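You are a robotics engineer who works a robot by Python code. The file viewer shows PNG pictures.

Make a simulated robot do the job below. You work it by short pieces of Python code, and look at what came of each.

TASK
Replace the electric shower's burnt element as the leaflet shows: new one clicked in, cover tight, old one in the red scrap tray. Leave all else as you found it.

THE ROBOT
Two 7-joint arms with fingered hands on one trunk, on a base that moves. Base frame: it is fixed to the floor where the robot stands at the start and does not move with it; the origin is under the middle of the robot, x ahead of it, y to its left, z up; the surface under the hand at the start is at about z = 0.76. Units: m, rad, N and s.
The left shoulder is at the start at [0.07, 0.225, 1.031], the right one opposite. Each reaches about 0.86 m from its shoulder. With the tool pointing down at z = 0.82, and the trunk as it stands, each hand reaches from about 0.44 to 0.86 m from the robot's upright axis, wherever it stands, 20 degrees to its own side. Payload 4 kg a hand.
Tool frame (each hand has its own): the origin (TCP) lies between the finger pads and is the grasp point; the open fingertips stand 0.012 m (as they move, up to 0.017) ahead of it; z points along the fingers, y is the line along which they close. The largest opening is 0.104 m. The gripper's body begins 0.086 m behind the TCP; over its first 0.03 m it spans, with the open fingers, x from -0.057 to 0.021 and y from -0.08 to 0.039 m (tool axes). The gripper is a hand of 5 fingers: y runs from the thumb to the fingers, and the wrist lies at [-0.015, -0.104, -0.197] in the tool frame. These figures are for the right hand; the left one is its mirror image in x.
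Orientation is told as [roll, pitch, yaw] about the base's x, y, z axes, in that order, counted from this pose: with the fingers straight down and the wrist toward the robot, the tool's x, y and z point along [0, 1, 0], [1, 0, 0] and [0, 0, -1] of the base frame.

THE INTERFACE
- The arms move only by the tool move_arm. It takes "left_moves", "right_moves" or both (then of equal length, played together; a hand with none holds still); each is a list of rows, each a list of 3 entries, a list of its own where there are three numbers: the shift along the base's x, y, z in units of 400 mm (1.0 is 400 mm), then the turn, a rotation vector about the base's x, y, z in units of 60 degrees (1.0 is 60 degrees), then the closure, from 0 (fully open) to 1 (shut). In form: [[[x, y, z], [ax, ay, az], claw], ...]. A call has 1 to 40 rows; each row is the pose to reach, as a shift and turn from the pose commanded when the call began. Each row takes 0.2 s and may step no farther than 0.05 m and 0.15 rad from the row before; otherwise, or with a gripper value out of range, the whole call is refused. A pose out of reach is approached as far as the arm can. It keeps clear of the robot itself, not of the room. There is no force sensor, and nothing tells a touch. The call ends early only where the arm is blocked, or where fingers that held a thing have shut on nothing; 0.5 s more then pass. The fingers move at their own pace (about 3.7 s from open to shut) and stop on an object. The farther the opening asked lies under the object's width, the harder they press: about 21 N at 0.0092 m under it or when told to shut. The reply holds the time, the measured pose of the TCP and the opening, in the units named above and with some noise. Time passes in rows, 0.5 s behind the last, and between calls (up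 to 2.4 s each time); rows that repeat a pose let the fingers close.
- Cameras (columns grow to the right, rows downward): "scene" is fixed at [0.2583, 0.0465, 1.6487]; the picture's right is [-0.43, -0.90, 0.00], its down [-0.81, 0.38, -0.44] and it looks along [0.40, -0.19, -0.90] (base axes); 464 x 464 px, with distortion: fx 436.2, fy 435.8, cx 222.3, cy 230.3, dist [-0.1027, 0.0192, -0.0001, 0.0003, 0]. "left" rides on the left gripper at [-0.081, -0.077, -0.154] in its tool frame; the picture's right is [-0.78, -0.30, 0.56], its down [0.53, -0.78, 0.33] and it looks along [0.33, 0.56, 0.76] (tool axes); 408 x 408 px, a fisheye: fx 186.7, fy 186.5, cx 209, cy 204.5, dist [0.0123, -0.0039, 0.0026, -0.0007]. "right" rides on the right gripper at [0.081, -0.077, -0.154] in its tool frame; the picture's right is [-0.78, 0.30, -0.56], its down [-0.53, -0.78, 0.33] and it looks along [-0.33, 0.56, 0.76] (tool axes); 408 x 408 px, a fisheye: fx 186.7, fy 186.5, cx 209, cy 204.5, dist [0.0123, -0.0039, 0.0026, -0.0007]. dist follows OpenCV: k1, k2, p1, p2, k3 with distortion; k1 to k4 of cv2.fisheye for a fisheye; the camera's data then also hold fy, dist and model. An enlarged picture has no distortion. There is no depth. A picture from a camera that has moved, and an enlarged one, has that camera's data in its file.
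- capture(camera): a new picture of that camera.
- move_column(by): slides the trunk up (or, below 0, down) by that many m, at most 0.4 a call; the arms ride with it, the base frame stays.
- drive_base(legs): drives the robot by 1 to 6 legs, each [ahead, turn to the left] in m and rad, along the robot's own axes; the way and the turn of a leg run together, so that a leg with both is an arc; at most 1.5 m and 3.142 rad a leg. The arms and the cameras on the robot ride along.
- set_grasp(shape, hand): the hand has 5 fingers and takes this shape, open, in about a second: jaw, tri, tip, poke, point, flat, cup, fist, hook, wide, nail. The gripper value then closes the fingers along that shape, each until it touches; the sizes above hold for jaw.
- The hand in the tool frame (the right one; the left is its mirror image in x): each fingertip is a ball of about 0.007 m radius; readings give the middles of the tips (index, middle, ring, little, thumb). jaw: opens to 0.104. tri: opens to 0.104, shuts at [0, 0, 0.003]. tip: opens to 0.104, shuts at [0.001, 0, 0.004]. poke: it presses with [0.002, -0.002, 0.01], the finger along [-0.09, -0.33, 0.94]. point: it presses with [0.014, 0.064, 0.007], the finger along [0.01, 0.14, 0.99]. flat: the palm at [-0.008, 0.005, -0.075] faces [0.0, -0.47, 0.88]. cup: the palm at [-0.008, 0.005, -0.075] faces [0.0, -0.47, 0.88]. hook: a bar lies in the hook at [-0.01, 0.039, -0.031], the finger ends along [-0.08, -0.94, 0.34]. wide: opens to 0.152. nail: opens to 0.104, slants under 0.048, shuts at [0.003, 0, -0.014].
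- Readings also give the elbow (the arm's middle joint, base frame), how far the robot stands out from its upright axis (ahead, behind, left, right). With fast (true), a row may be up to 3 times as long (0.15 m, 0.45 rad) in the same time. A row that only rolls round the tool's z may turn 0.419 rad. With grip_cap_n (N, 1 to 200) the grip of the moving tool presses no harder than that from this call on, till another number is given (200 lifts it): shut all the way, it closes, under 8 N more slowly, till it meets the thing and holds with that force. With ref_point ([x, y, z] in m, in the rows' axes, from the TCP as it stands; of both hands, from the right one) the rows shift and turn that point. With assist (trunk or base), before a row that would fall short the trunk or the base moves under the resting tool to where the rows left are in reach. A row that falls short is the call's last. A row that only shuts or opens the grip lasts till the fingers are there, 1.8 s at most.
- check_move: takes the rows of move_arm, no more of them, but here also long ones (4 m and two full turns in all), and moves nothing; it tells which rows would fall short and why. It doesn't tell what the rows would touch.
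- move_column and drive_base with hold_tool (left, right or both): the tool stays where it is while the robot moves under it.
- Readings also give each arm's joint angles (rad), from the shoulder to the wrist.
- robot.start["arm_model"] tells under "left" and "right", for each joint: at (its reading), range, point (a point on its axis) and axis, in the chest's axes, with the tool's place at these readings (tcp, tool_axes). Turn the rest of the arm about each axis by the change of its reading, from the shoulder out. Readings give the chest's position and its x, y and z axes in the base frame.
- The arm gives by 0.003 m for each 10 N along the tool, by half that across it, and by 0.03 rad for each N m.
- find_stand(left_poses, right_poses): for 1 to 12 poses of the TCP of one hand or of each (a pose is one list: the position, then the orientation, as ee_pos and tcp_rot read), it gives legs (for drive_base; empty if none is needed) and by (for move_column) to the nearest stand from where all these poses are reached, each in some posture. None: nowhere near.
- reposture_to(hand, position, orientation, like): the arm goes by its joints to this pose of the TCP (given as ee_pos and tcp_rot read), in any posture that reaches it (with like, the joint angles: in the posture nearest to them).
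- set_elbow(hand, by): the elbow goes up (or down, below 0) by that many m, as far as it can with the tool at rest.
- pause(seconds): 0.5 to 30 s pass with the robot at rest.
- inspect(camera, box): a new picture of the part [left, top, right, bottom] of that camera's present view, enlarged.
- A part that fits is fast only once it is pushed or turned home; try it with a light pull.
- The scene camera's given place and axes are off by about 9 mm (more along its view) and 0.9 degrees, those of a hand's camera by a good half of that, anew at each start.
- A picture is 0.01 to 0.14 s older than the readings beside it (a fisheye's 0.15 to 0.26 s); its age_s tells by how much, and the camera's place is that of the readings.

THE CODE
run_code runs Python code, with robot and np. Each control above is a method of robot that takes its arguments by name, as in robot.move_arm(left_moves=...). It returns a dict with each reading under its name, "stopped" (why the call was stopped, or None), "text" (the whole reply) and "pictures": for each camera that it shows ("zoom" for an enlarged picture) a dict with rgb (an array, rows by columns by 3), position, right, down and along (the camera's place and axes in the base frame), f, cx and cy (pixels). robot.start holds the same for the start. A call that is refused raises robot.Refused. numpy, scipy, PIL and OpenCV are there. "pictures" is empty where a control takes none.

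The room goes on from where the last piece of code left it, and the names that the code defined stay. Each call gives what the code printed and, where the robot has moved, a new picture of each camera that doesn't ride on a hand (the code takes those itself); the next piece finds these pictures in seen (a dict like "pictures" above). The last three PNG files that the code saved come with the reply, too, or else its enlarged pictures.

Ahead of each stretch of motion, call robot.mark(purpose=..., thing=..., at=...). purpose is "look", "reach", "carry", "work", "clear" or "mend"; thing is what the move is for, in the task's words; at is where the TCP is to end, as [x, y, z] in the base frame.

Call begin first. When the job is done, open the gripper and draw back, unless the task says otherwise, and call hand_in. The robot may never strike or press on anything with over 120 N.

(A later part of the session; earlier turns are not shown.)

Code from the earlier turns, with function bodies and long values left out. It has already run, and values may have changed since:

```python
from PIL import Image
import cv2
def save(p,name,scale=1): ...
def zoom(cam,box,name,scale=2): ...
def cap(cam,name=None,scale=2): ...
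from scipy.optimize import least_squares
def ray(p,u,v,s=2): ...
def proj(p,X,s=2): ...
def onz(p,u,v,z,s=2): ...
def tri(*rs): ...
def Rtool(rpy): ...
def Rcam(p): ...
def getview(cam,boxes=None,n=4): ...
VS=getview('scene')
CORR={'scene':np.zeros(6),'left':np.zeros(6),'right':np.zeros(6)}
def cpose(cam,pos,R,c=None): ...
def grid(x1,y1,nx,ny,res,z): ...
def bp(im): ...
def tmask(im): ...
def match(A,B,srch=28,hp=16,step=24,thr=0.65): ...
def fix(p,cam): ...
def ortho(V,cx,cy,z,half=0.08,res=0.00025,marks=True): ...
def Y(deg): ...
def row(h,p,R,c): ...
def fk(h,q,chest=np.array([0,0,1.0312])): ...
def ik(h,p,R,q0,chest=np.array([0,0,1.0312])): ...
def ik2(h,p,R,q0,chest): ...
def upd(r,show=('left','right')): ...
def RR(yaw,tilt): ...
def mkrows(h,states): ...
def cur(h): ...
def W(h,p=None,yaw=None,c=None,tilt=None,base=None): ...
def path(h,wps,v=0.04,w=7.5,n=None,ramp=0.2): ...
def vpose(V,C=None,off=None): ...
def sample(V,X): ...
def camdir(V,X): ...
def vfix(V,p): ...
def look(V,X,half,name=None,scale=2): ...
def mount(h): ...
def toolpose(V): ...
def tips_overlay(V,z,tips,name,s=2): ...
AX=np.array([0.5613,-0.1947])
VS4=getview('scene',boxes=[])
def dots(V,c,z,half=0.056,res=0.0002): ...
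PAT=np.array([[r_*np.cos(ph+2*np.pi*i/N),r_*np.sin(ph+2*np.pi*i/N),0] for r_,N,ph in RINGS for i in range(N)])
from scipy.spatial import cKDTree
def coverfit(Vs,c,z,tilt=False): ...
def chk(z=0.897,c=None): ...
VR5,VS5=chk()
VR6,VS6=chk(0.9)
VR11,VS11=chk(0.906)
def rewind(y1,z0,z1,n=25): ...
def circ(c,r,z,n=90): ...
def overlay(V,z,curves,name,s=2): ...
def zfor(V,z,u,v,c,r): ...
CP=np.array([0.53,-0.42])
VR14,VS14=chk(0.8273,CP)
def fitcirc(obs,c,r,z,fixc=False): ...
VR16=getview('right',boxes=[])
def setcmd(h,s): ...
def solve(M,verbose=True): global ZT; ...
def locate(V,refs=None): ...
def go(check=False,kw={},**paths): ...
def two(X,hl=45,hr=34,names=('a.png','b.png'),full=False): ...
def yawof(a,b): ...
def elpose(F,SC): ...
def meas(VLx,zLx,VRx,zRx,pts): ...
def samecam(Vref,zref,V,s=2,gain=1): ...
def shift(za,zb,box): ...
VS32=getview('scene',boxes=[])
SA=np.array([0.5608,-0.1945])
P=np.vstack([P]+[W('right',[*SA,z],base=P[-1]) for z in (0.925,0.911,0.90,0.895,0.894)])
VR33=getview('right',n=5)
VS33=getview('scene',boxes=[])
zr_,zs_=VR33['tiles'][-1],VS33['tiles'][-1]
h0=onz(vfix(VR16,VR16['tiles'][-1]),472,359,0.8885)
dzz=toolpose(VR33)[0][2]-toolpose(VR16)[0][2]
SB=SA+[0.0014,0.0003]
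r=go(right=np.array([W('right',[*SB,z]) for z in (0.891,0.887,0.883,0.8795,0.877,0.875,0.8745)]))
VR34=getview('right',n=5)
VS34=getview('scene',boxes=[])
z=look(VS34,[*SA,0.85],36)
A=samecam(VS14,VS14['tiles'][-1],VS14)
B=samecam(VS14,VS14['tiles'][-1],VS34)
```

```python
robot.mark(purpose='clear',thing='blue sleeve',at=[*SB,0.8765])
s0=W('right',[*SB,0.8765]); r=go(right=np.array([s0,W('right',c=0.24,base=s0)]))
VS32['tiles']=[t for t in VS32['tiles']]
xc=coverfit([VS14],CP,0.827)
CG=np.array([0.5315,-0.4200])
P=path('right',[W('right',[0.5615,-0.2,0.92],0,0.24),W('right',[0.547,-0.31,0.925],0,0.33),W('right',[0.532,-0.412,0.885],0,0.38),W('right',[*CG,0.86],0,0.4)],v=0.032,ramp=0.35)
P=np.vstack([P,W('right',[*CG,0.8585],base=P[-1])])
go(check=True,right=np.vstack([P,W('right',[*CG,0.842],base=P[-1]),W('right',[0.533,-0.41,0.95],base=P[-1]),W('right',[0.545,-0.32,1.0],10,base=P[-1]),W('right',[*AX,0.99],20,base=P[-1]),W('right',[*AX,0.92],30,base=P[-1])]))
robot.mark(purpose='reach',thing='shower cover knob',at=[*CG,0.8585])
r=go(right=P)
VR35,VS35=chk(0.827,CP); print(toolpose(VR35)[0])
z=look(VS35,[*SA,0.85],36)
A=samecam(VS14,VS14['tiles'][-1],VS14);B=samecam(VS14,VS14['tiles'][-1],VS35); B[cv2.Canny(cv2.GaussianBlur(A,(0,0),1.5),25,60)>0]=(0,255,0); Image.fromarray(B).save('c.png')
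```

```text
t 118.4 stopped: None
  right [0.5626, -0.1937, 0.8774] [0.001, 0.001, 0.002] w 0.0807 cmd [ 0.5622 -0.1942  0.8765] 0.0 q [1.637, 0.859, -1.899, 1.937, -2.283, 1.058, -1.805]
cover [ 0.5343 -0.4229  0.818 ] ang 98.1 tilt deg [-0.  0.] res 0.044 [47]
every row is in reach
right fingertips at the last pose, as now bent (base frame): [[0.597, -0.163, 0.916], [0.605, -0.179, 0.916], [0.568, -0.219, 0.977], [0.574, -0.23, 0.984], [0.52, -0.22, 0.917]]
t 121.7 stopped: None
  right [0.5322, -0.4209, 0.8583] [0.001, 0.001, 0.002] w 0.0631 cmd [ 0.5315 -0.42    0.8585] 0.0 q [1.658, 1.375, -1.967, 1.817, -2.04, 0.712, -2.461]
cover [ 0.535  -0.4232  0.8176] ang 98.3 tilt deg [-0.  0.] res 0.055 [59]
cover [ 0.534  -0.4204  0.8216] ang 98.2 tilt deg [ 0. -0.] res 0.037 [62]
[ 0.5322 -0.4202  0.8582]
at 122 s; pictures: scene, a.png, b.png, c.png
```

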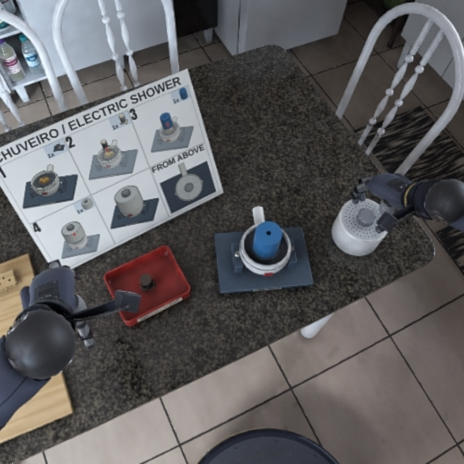

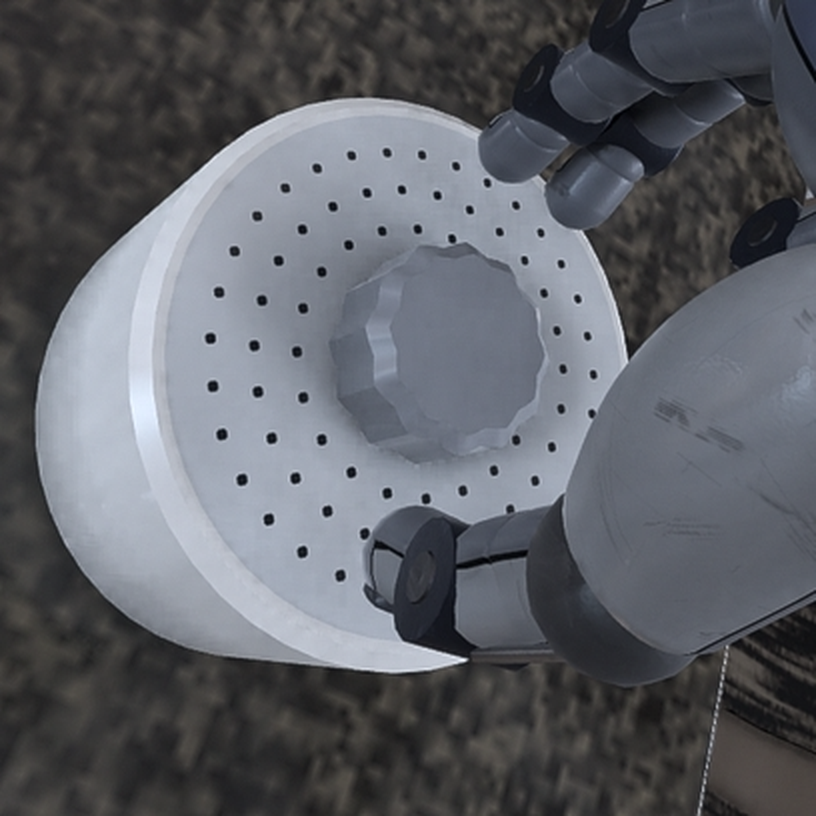

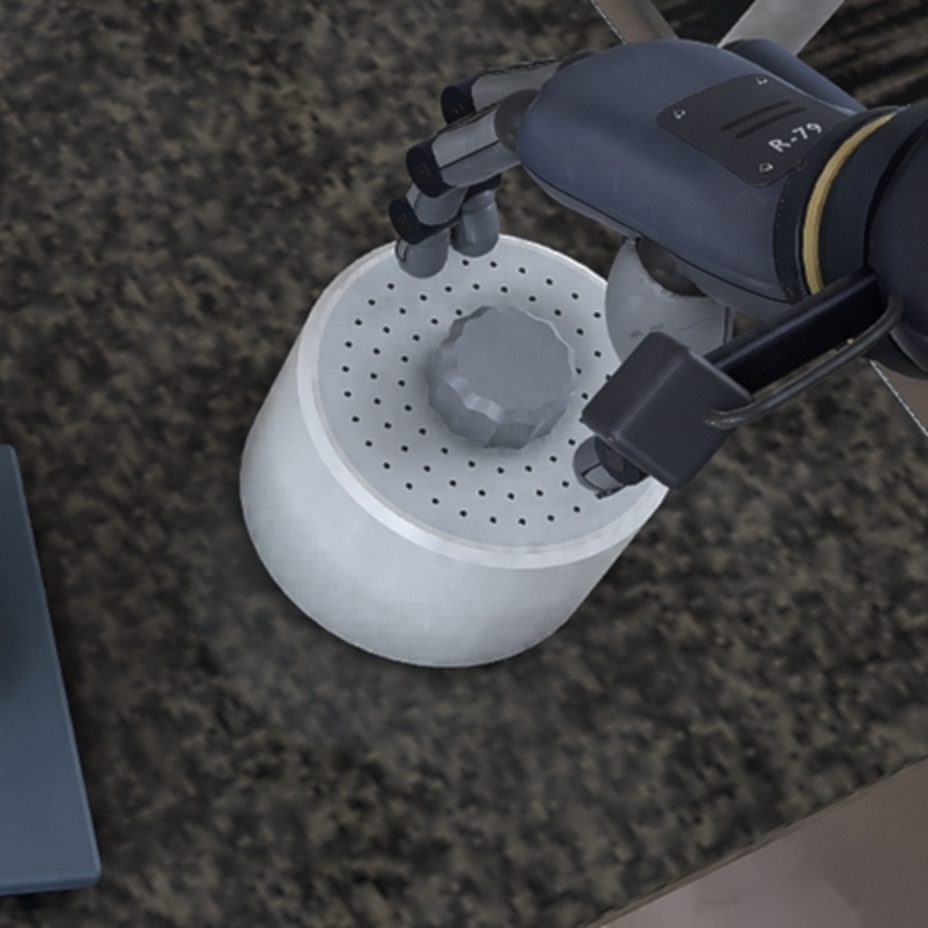

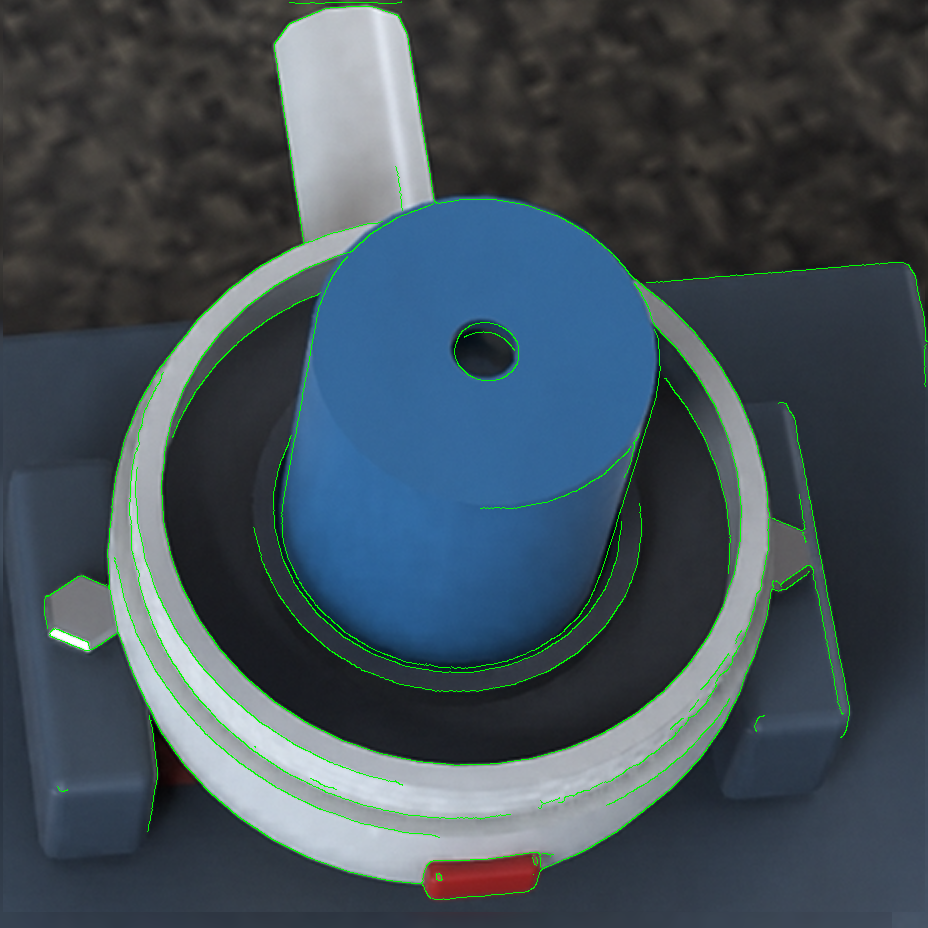

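```python
CORR2={k:v.copy() for k,v in CORR.items()}
CORR['scene']=np.array([-0.0073,0.0064,0.0067,0.0193,0.0078,-0.0199]); CORR['right']=np.array([-0.0008,0.001,-0.0014,-0.0099,-0.0028,-0.0018])
coverfit([VS],AX,0.897); coverfit([VS35],CP,0.827); coverfit([VR35],CP,0.827)
CG=np.array([0.5313,-0.4200])
robot.mark(purpose='reach',thing='shower cover knob',at=[*CG,0.8422])
S=[W('right',[*CG,z],c=0.44) for z in (0.851,0.8445,0.8422)]; r=go(right=np.array(S+[W('right',c=1,base=S[-1])])); print(r['right_fingertips'])
AXC=AX+[-0.0003,0.0006]
if 0.024<r['right_width']<0.035:
    robot.mark(purpose='carry',thing='shower cover',at=[*AXC,0.94])
    P=path('right',[W('right',[0.532,-0.415,0.92],2),W('right',[0.543,-0.33,1.0],8),W('right',[0.560,-0.205,1.0],15),W('right',[*AXC,0.975],15)],v=0.034,ramp=0.3)
    P=np.vstack([P]+[W('right',[*AXC,z],base=P[-1]) for z in (0.962,0.949,0.942,0.94)])
    r=go(right=P); print(r['right_fingertips'])
VR36,VS36=chk(0.924)
```

```text
cover [ 0.5612 -0.1946  0.8969] ang 180.0 tilt deg [-0. -0.] res 0.046 [77]
cover [ 0.532  -0.4211  0.8262] ang 98.0 tilt deg [-0.  0.] res 0.051 [60]
cover [ 0.5331 -0.421   0.8256] ang 98.0 tilt deg [ 0. -0.] res 0.04 [62]
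t 124.5 stopped: None
  right [0.5309, -0.4199, 0.8432] [0.001, 0.0, 0.002] w 0.0281 cmd [ 0.5313 -0.42    0.8422] 0.0 q [1.621, 1.363, -1.976, 1.803, -2.079, 0.674, -2.426]
[[0.0092, 0.0217, 0.0045], [-0.0086, 0.0209, 0.0036], [-0.0249, -0.0067, -0.0609], [-0.0354, -0.0068, -0.0672], [0.0002, -0.0232, 0.0029]]
t 128.4 stopped: None
  right [0.5622, -0.1935, 0.9403] [0.003, 0.002, 0.265] w 0.0279 cmd [ 0.561  -0.1941  0.94  ] 15.0 q [1.772, 0.935, -1.862, 1.939, -2.007, 0.953, -2.227]
[[0.0092, 0.0217, 0.0045], [-0.0086, 0.0209, 0.0036], [-0.0244, -0.0044, -0.0655], [-0.0372, -0.0061, -0.0708], [0.0002, -0.0232, 0.0029]]
cover [ 0.5619 -0.1953  0.9232] ang 112.5 tilt deg [-0.  0.] res 0.053 [30]
cover [ 0.562  -0.1943  0.9239] ang 112.5 tilt deg [0. 0.] res 0.052 [44]
at 128 s; pictures: scene, a.png, b.png
```

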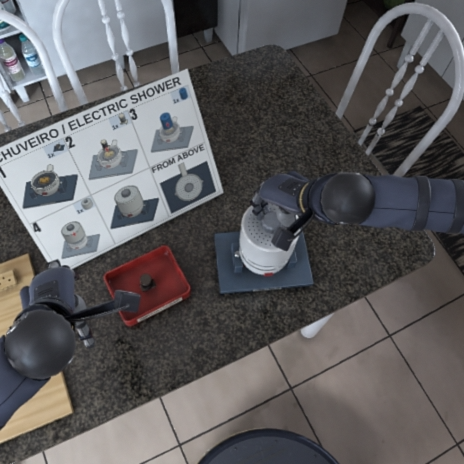

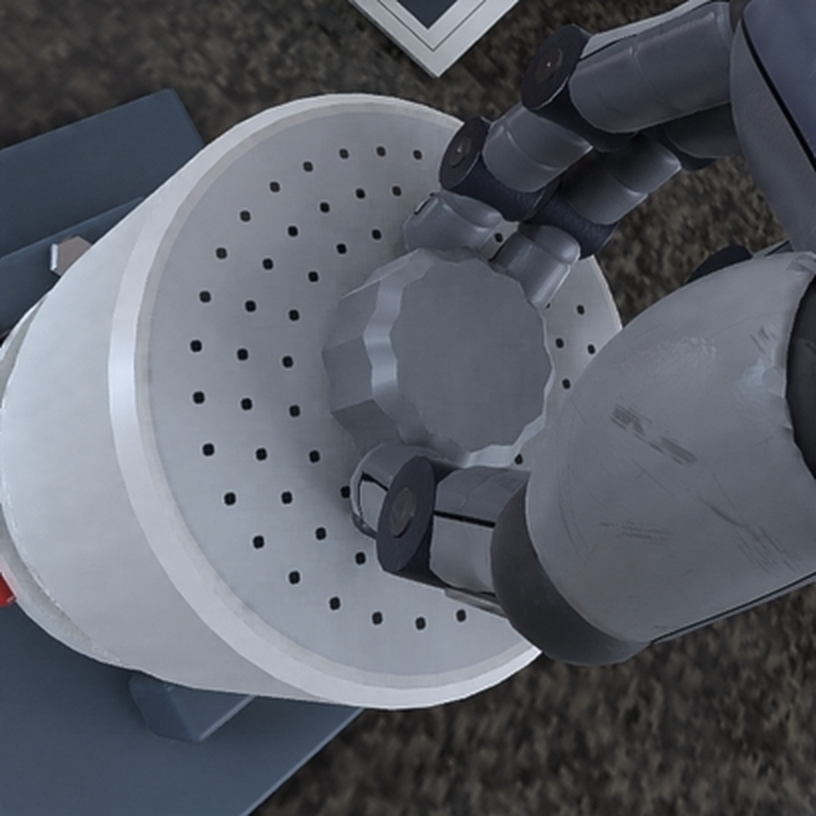

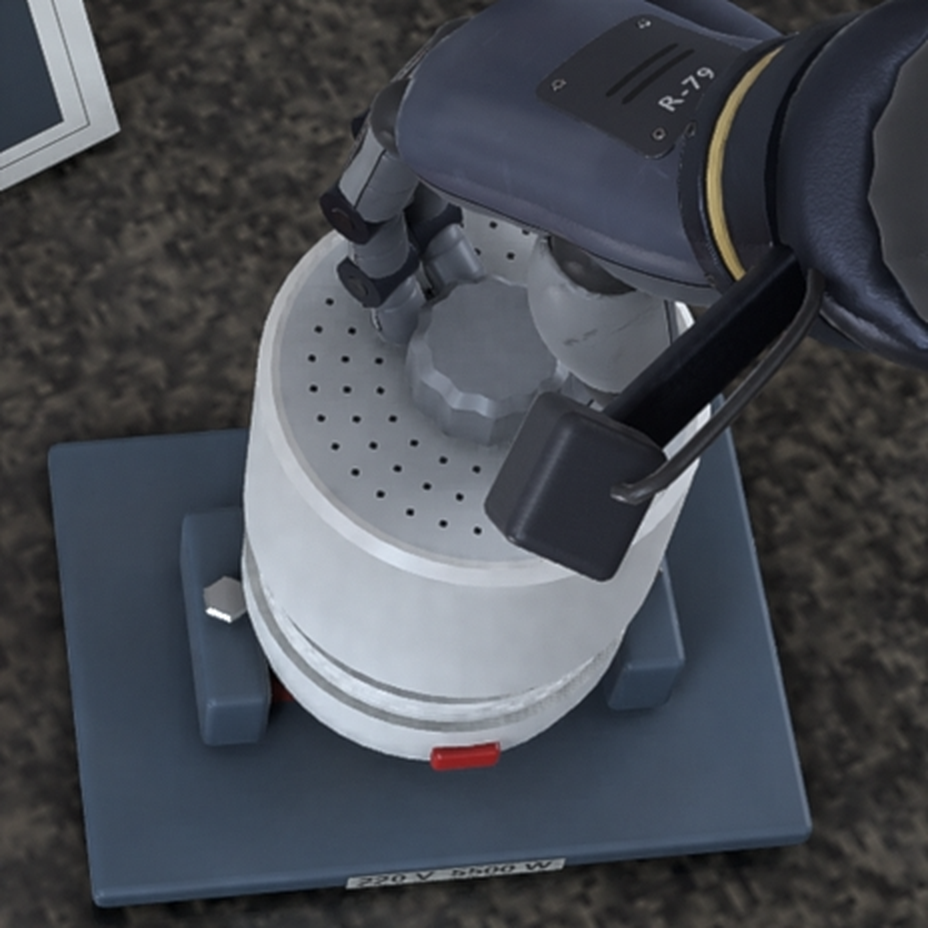

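```python
overlay(VS36,VS36['tiles'][-1],[circ([0.5619,-0.1953],0.0547,0.9232-0.0715)],'a.png')
z=look(VR36,[*AX,0.88],62); overlay(VR36,z,[circ([0.562,-0.1943],0.0547,0.9239-0.0715)],'b.png')
overlay(VS35,VS35['tiles'][0],[circ([0.532,-0.4211],0.0547,0.8262-0.0715)],'c.png')
```

```text
at 128 s; pictures: a.png, b.png, c.png
```

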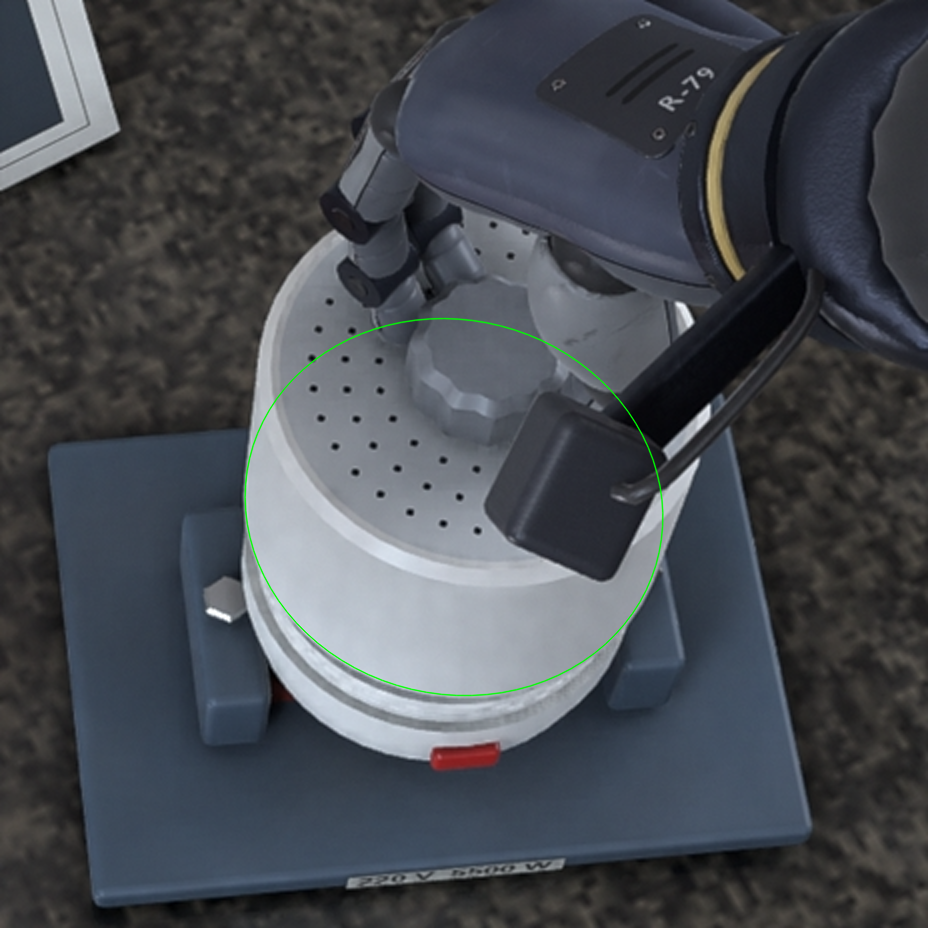

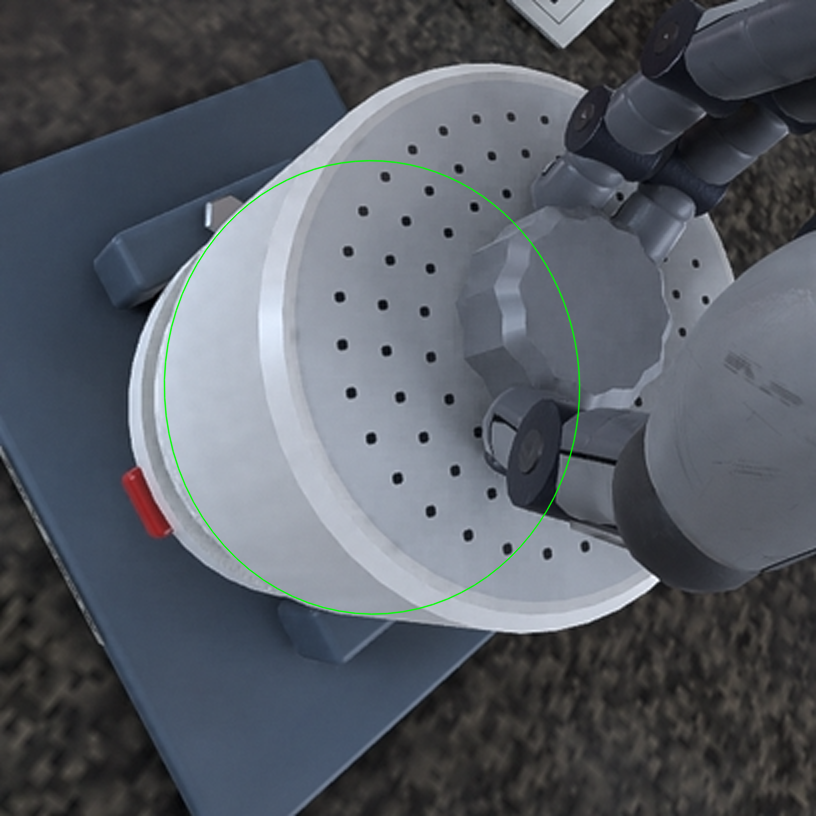

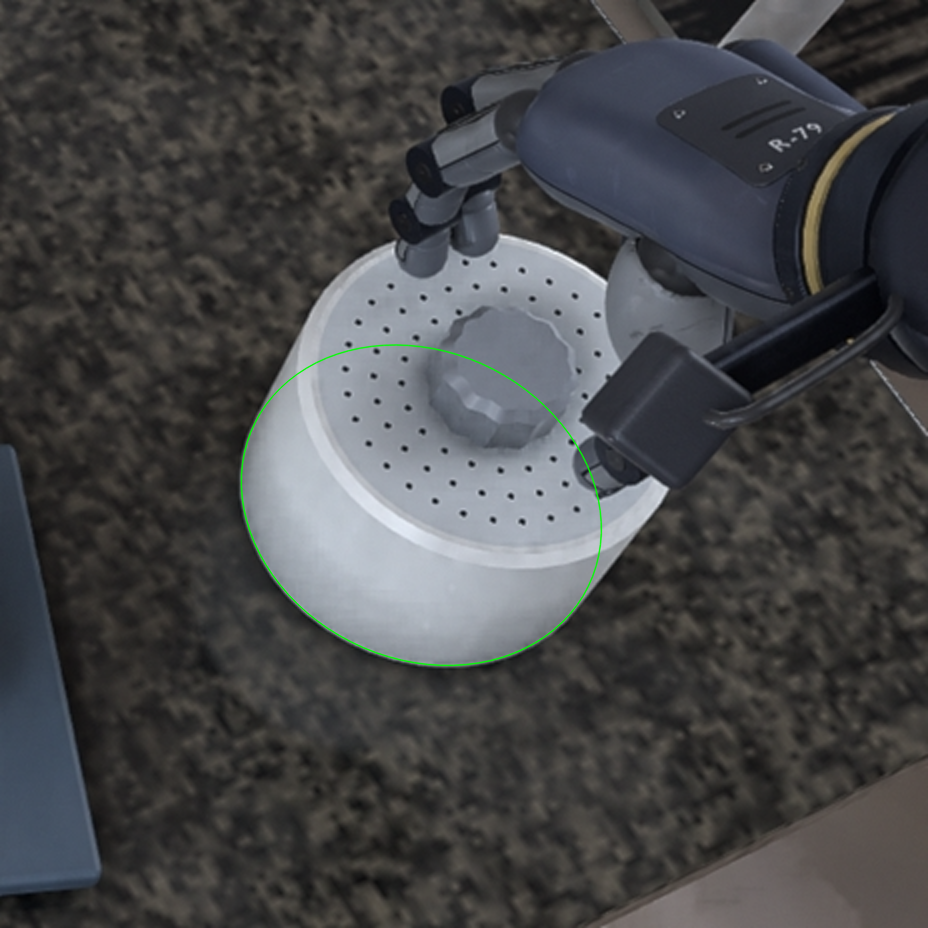

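```python
AXD=AXC+[-0.0004,0.0003]
robot.mark(purpose='carry',thing='shower cover',at=[*AXD,0.9178])
r=go(right=np.array([W('right',[*AXD,z]) for z in (0.936,0.931,0.9265,0.9225,0.9195,0.918,0.9178)])); print(r['right_fingertips'])
VR37,VS37=chk(0.903)
```

```text
t 129.9 stopped: None
  right [0.5614, -0.1942, 0.9204] [0.003, 0.0, 0.265] w 0.0279 cmd [ 0.5606 -0.1938  0.9178] 15.0 q [1.726, 0.932, -1.874, 1.937, -2.068, 0.925, -2.196]
[[0.0092, 0.0217, 0.0045], [-0.0086, 0.0209, 0.0036], [-0.0244, -0.0044, -0.0655], [-0.0372, -0.0061, -0.0708], [0.0002, -0.0232, 0.0029]]
cover [ 0.5611 -0.1945  0.9032] ang 112.5 tilt deg [-0.  0.] res 0.041 [27]
cover [ 0.5617 -0.1944  0.9045] ang 112.5 tilt deg [ 0. -0.] res 0.043 [44]
at 130 s; pictures: scene, a.png, b.png
```

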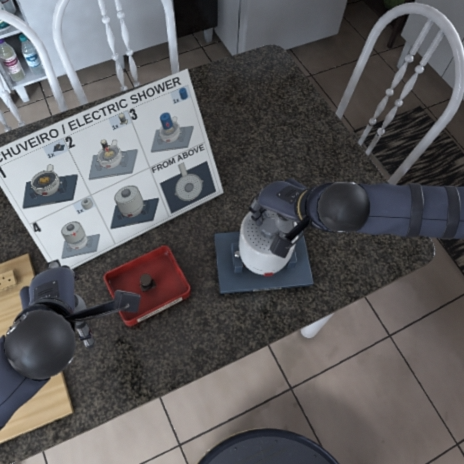

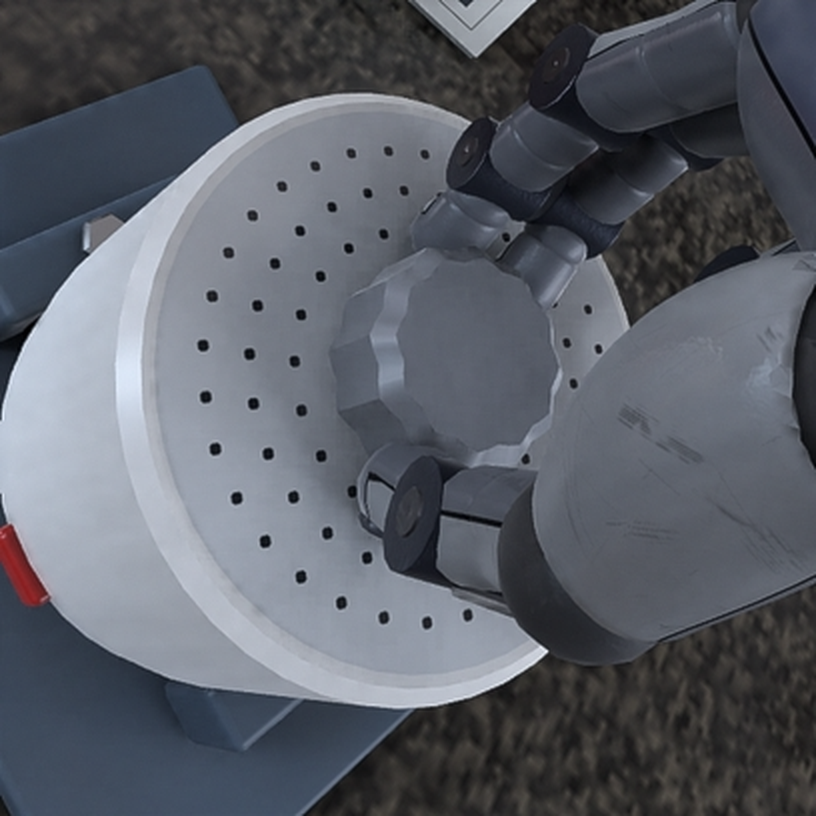

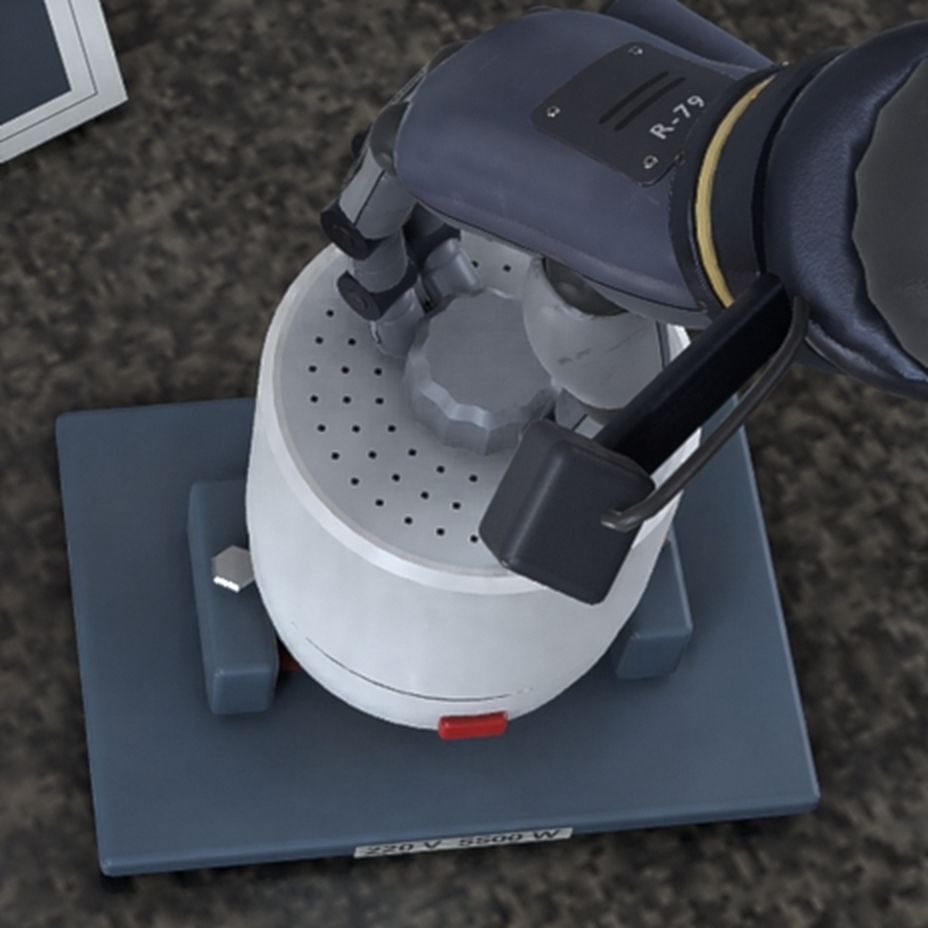

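```python
AX=np.array([0.5609,-0.1942])
robot.mark(purpose='work',thing='shower cover',at=[*AX,0.9162])
r=go(right=path('right',[W('right',[*AX,0.9162],-260)],n=38,ramp=0.1)); print(r['right_fingertips'])
VR38,VS38=chk(0.9007)
```

```text
t 137.9 stopped: None
  right [0.5613, -0.1936, 0.9177] [-0.001, -0.002, 1.743] w 0.0271 cmd [ 0.5609 -0.1942  0.9162] -260.0 q [1.749, 0.733, -1.988, 1.326, -0.702, 1.148, 1.71]
[[0.0094, 0.0217, 0.0046], [-0.0086, 0.0209, 0.0036], [-0.0244, -0.0044, -0.0655], [-0.0372, -0.0061, -0.0708], [0.0002, -0.0232, 0.0029]]
cover [0.2877 0.0236 1.6399] ang 151.9 tilt deg [-0. -0.] res 0.0 [40]
cover [ 0.5629 -0.1943  0.9009] ang 18.0 tilt deg [ 0. -0.] res 0.051 [44]
at 138 s; pictures: scene, a.png, b.png
```

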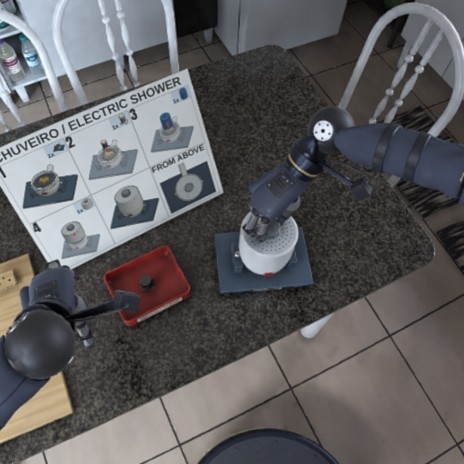

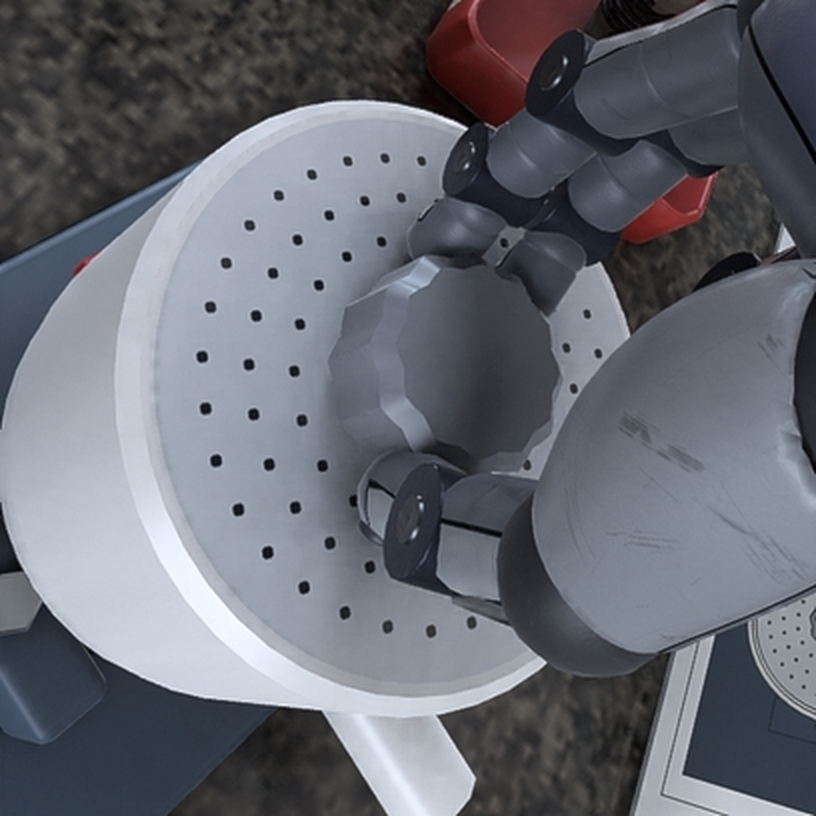

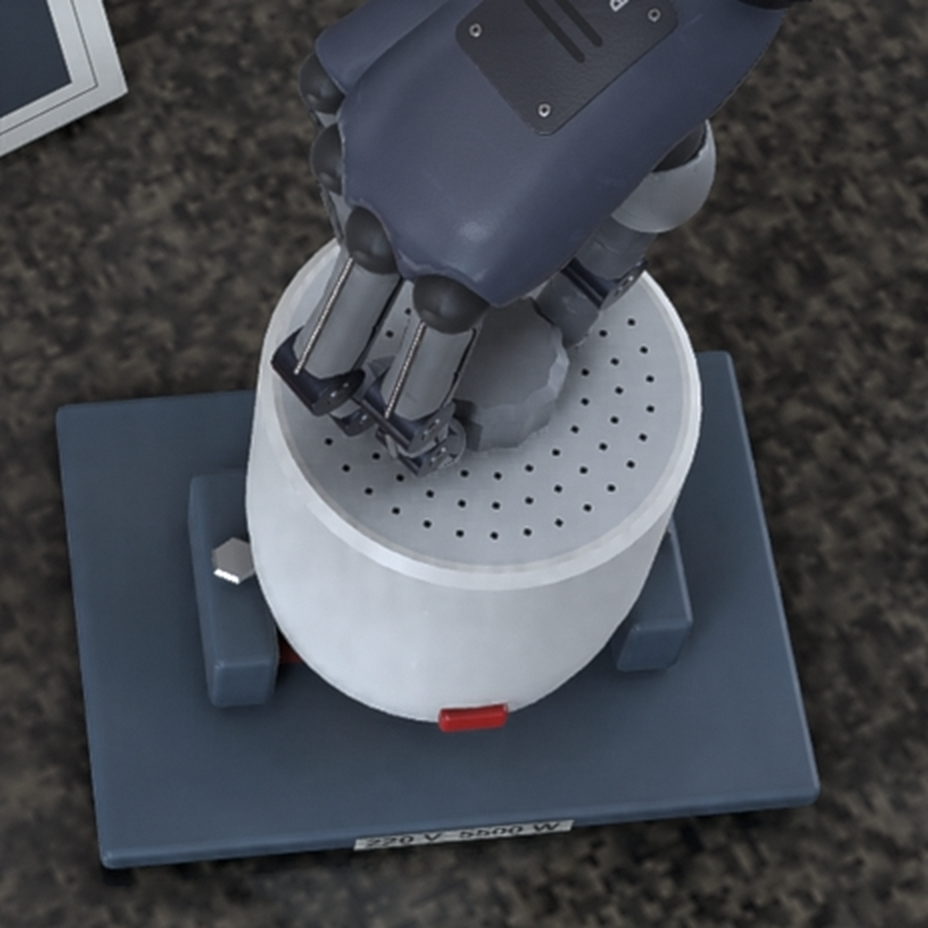

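```python
def onthread(V,z):
    o=vpose(V)[0]; D=dots(V,AX,z); T=cKDTree(PAT[:,:2]); c=np.array([0.56117,-0.19458])
    def f(x):
        P=(o+(D-o)*((x[0]-o[2])/(D-o)[:,2])[:,None])[:,:2]-c; P=P@Y(x[1]).as_matrix()[:2,:2]
        return (P-PAT[T.query(P)[1],:2]).ravel()*1000
    s=min((least_squares(f,[z,a],loss='cauchy',f_scale=0.5,x_scale=[.001,1],bounds=([z-0.006,-20],[z+0.006,200])) for a in range(0,180,3)),key=lambda s:s.cost)
    print('thread z %.5f ang %.1f res %.3f'%(s.x[0],s.x[1]%180,np.median(np.abs(s.fun)))); return s.x
for V,z in ((VS,0.897),(VS4,0.897),(VS5,0.8975),(VS6,0.8995),(VS11,0.9016),(VS37,0.903),(VS38,0.9007)): onthread(V,z)
r=rewind(15,0.9185,0.9160)
if not r['stopped'] and 0.024<r['right_width']<0.034:
    robot.mark(purpose='work',thing='shower cover',at=[*AX,0.9136])
    r=go(right=path('right',[W('right',[*AX,0.9136],-260)],n=38,ramp=0.1)); print(r['right_fingertips'])
def chk2(z):
    a=getview('right',boxes=[]); look(a,[*AX,z],60,'a.png')
    b=getview('scene',boxes=[]); look(b,[*AX,0.85],60,'b.png'); onthread(b,z); return a,b
VR39,VS39=chk2(0.8984)
```

```text
thread z 0.89692 ang 180.0 res 0.047
thread z 0.89693 ang 8.6 res 0.055
thread z 0.89751 ang 70.9 res 0.048
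thread z 0.89953 ang 130.3 res 0.056
thread z 0.90174 ang 28.4 res 0.049
thread z 0.90289 ang 112.5 res 0.052
thread z 0.90063 ang 18.1 res 0.053
t 146.9 stopped: None
  right [0.5611, -0.1942, 0.9178] [0.003, -0.004, 0.258] w 0.0283 cmd [ 0.5609 -0.1942  0.916 ] 15.0 q [1.958, 0.86, -2.185, 1.941, -2.049, 0.77, -2.068]
[[0.0101, 0.0201, 0.0037], [-0.0082, 0.0223, 0.0039], [-0.0246, -0.0066, -0.0605], [-0.0361, -0.0077, -0.0659], [0.0008, -0.0236, 0.0035]]
t 154.8 stopped: None
  right [0.5607, -0.1928, 0.9147] [0.002, 0.0, 1.749] w 0.0265 cmd [ 0.5609 -0.1942  0.9136] -260.0 q [1.74, 0.728, -1.983, 1.318, -0.702, 1.155, 1.705]
[[0.0101, 0.0201, 0.0037], [-0.0078, 0.0208, 0.005], [-0.0244, -0.0051, -0.0656], [-0.0375, -0.0062, -0.0716], [0.0008, -0.0236, 0.0035]]
thread z 0.89833 ang 104.2 res 0.046
at 155 s; pictures: scene, a.png, b.png
```

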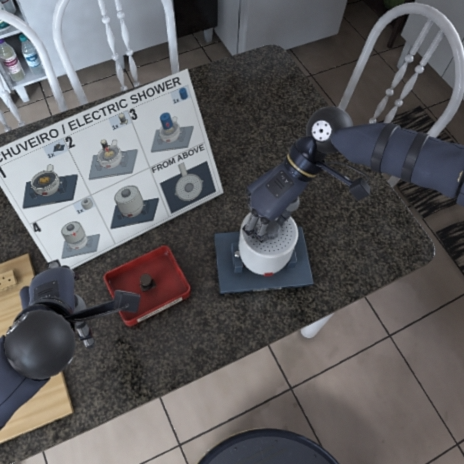

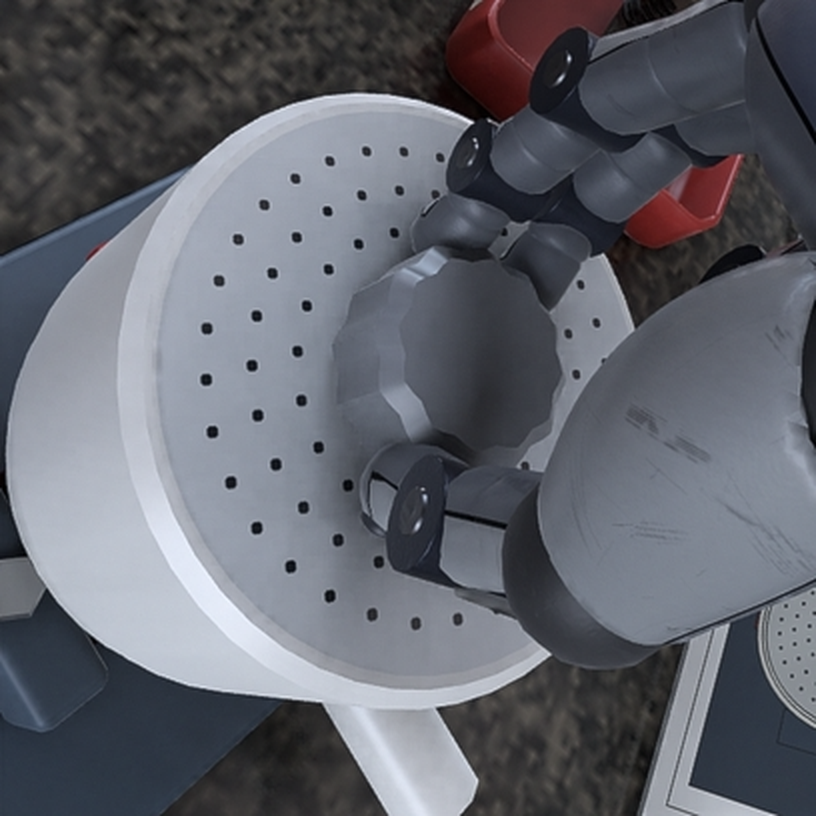

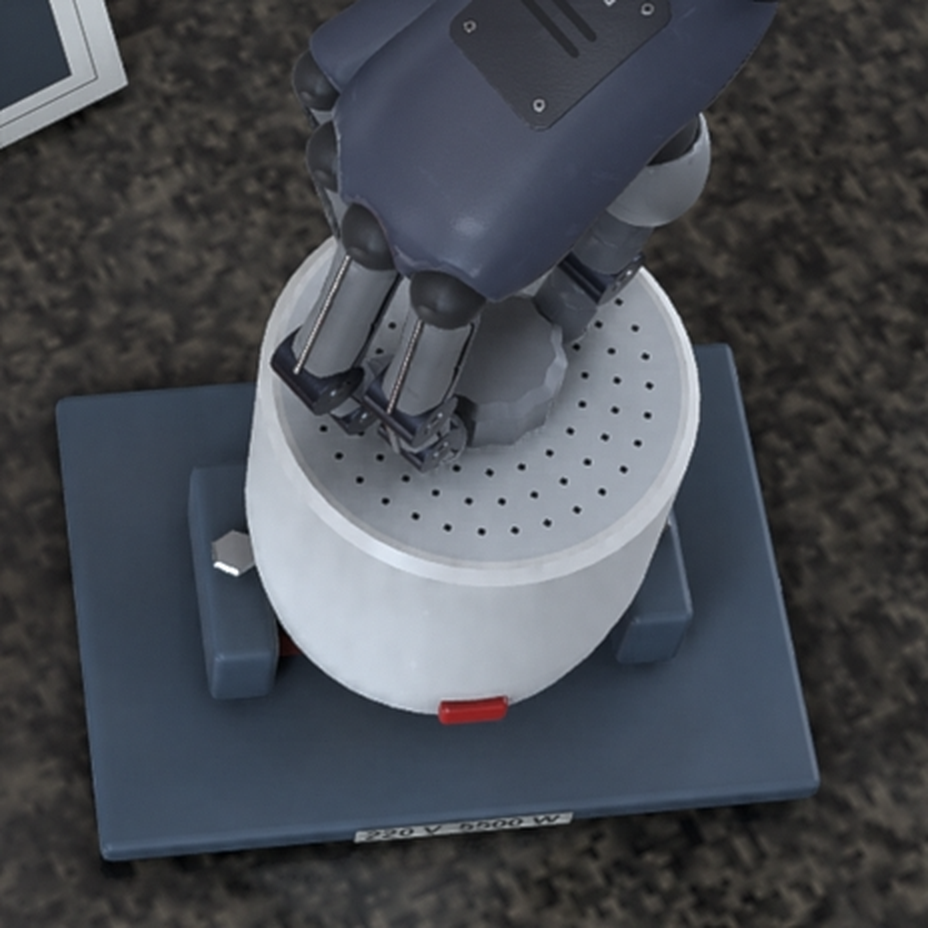

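```python
r=rewind(-35,0.916,0.9132,n=21)
if not r['stopped'] and 0.024<r['right_width']<0.034:
    robot.mark(purpose='work',thing='shower cover',at=[*AX,0.9117])
    r=go(right=path('right',[W('right',[*AX,0.9117],-220)],n=30,ramp=0.2)); print(r['right_fingertips'])
VR40,VS40=chk2(0.897)
```

```text
t 163.3 stopped: None
  right [0.5612, -0.1945, 0.9142] [-0.003, 0.0, -0.609] w 0.0315 cmd [ 0.5609 -0.1942  0.9132] -35.0 q [1.957, 0.586, -2.187, 1.894, -2.023, 1.318, -1.136]
[[0.0093, 0.0205, 0.0034], [-0.0091, 0.0204, 0.0026], [-0.025, -0.0071, -0.0601], [-0.0368, -0.0081, -0.0676], [0.0002, -0.0243, 0.0009]]
t 169.6 stopped: None
  right [0.5592, -0.1958, 0.9129] [0.003, 0.002, 2.456] w 0.0284 cmd [ 0.5609 -0.1942  0.9117] -220.0 q [1.695, 0.483, -2.0, 0.993, -0.695, 1.625, 1.08]
[[0.009, 0.0193, 0.004], [-0.0085, 0.0218, 0.0034], [-0.0255, -0.0035, -0.065], [-0.0369, -0.0066, -0.0712], [-0.0046, -0.0253, 0.0023]]
thread z 0.89690 ang 113.3 res 0.048
at 170 s; pictures: scene, a.png, b.png
```

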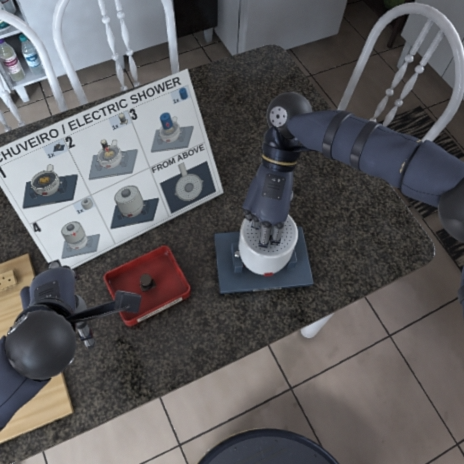

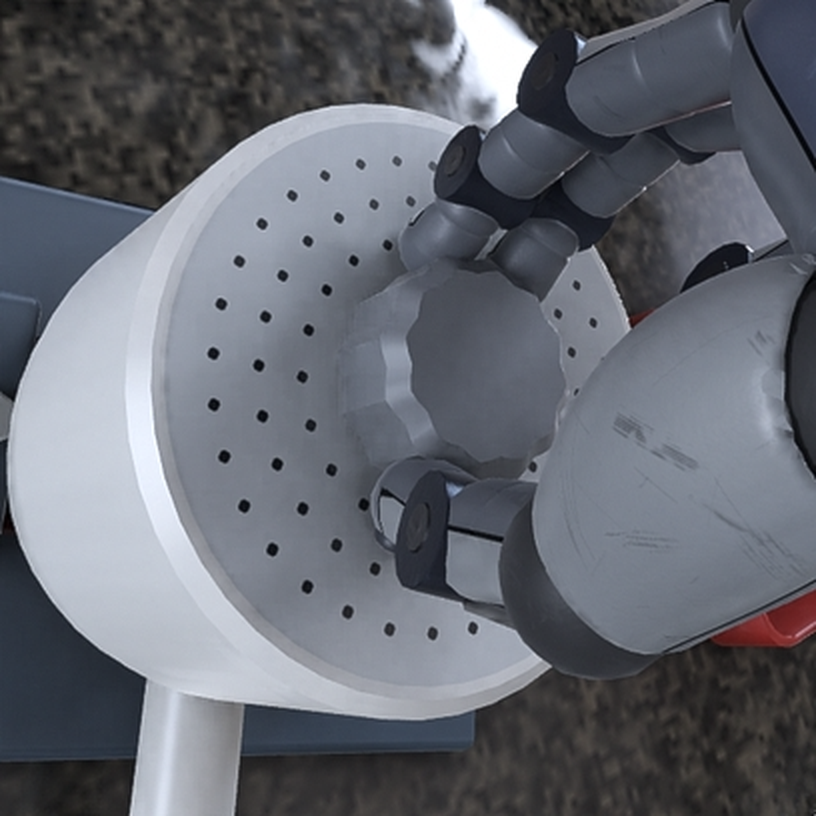

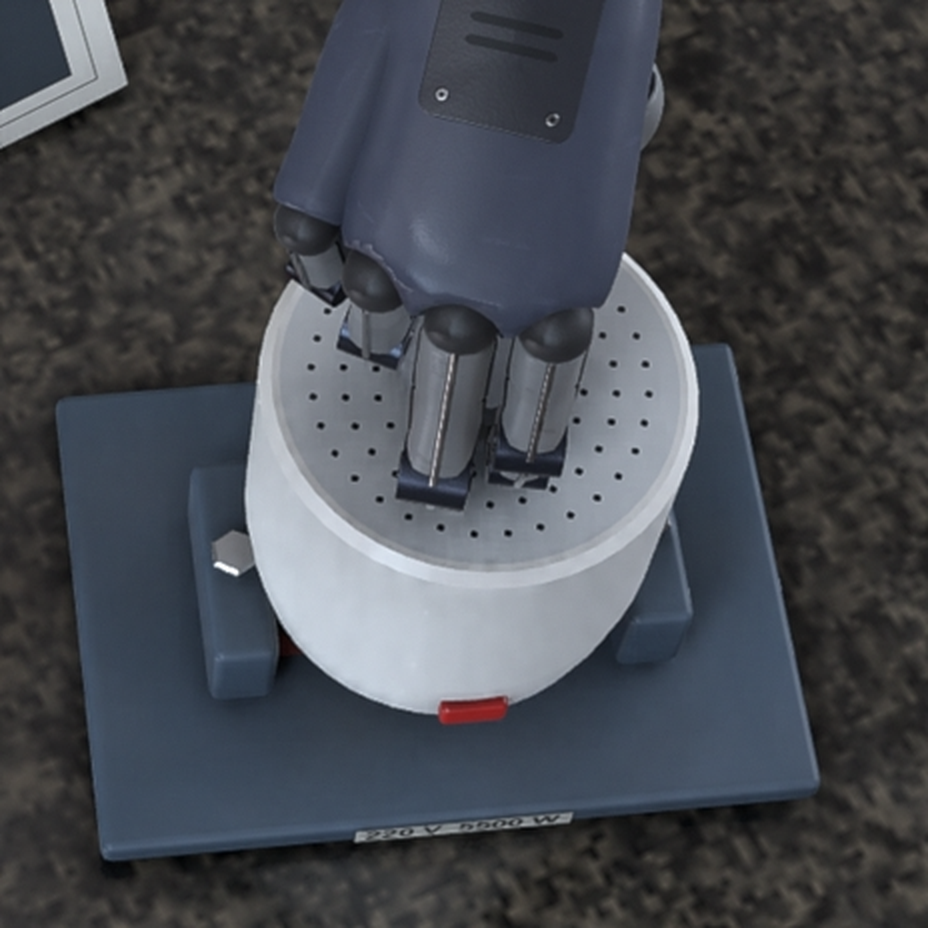

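```python
robot.mark(purpose='work',thing='shower cover',at=[*AX,0.9117])
r=go(right=path('right',[W('right',yaw=-232)],n=4,ramp=0.3)); print(r['right_fingertips'])
VR41,VS41=chk2(0.897)
```

```text
t 170.9 stopped: None
  right [0.5586, -0.1951, 0.9134] [0.007, -0.001, 2.25] w 0.0271 cmd [ 0.5609 -0.1942  0.9117] -232.0 q [1.705, 0.552, -1.997, 1.073, -0.663, 1.504, 1.25]
[[0.0102, 0.0184, 0.0048], [-0.0086, 0.0218, 0.0042], [-0.0255, -0.0035, -0.065], [-0.0369, -0.0066, -0.0712], [-0.0039, -0.0244, 0.0018]]
thread z 0.89688 ang 112.1 res 0.051
at 171 s; pictures: scene, a.png, b.png
```

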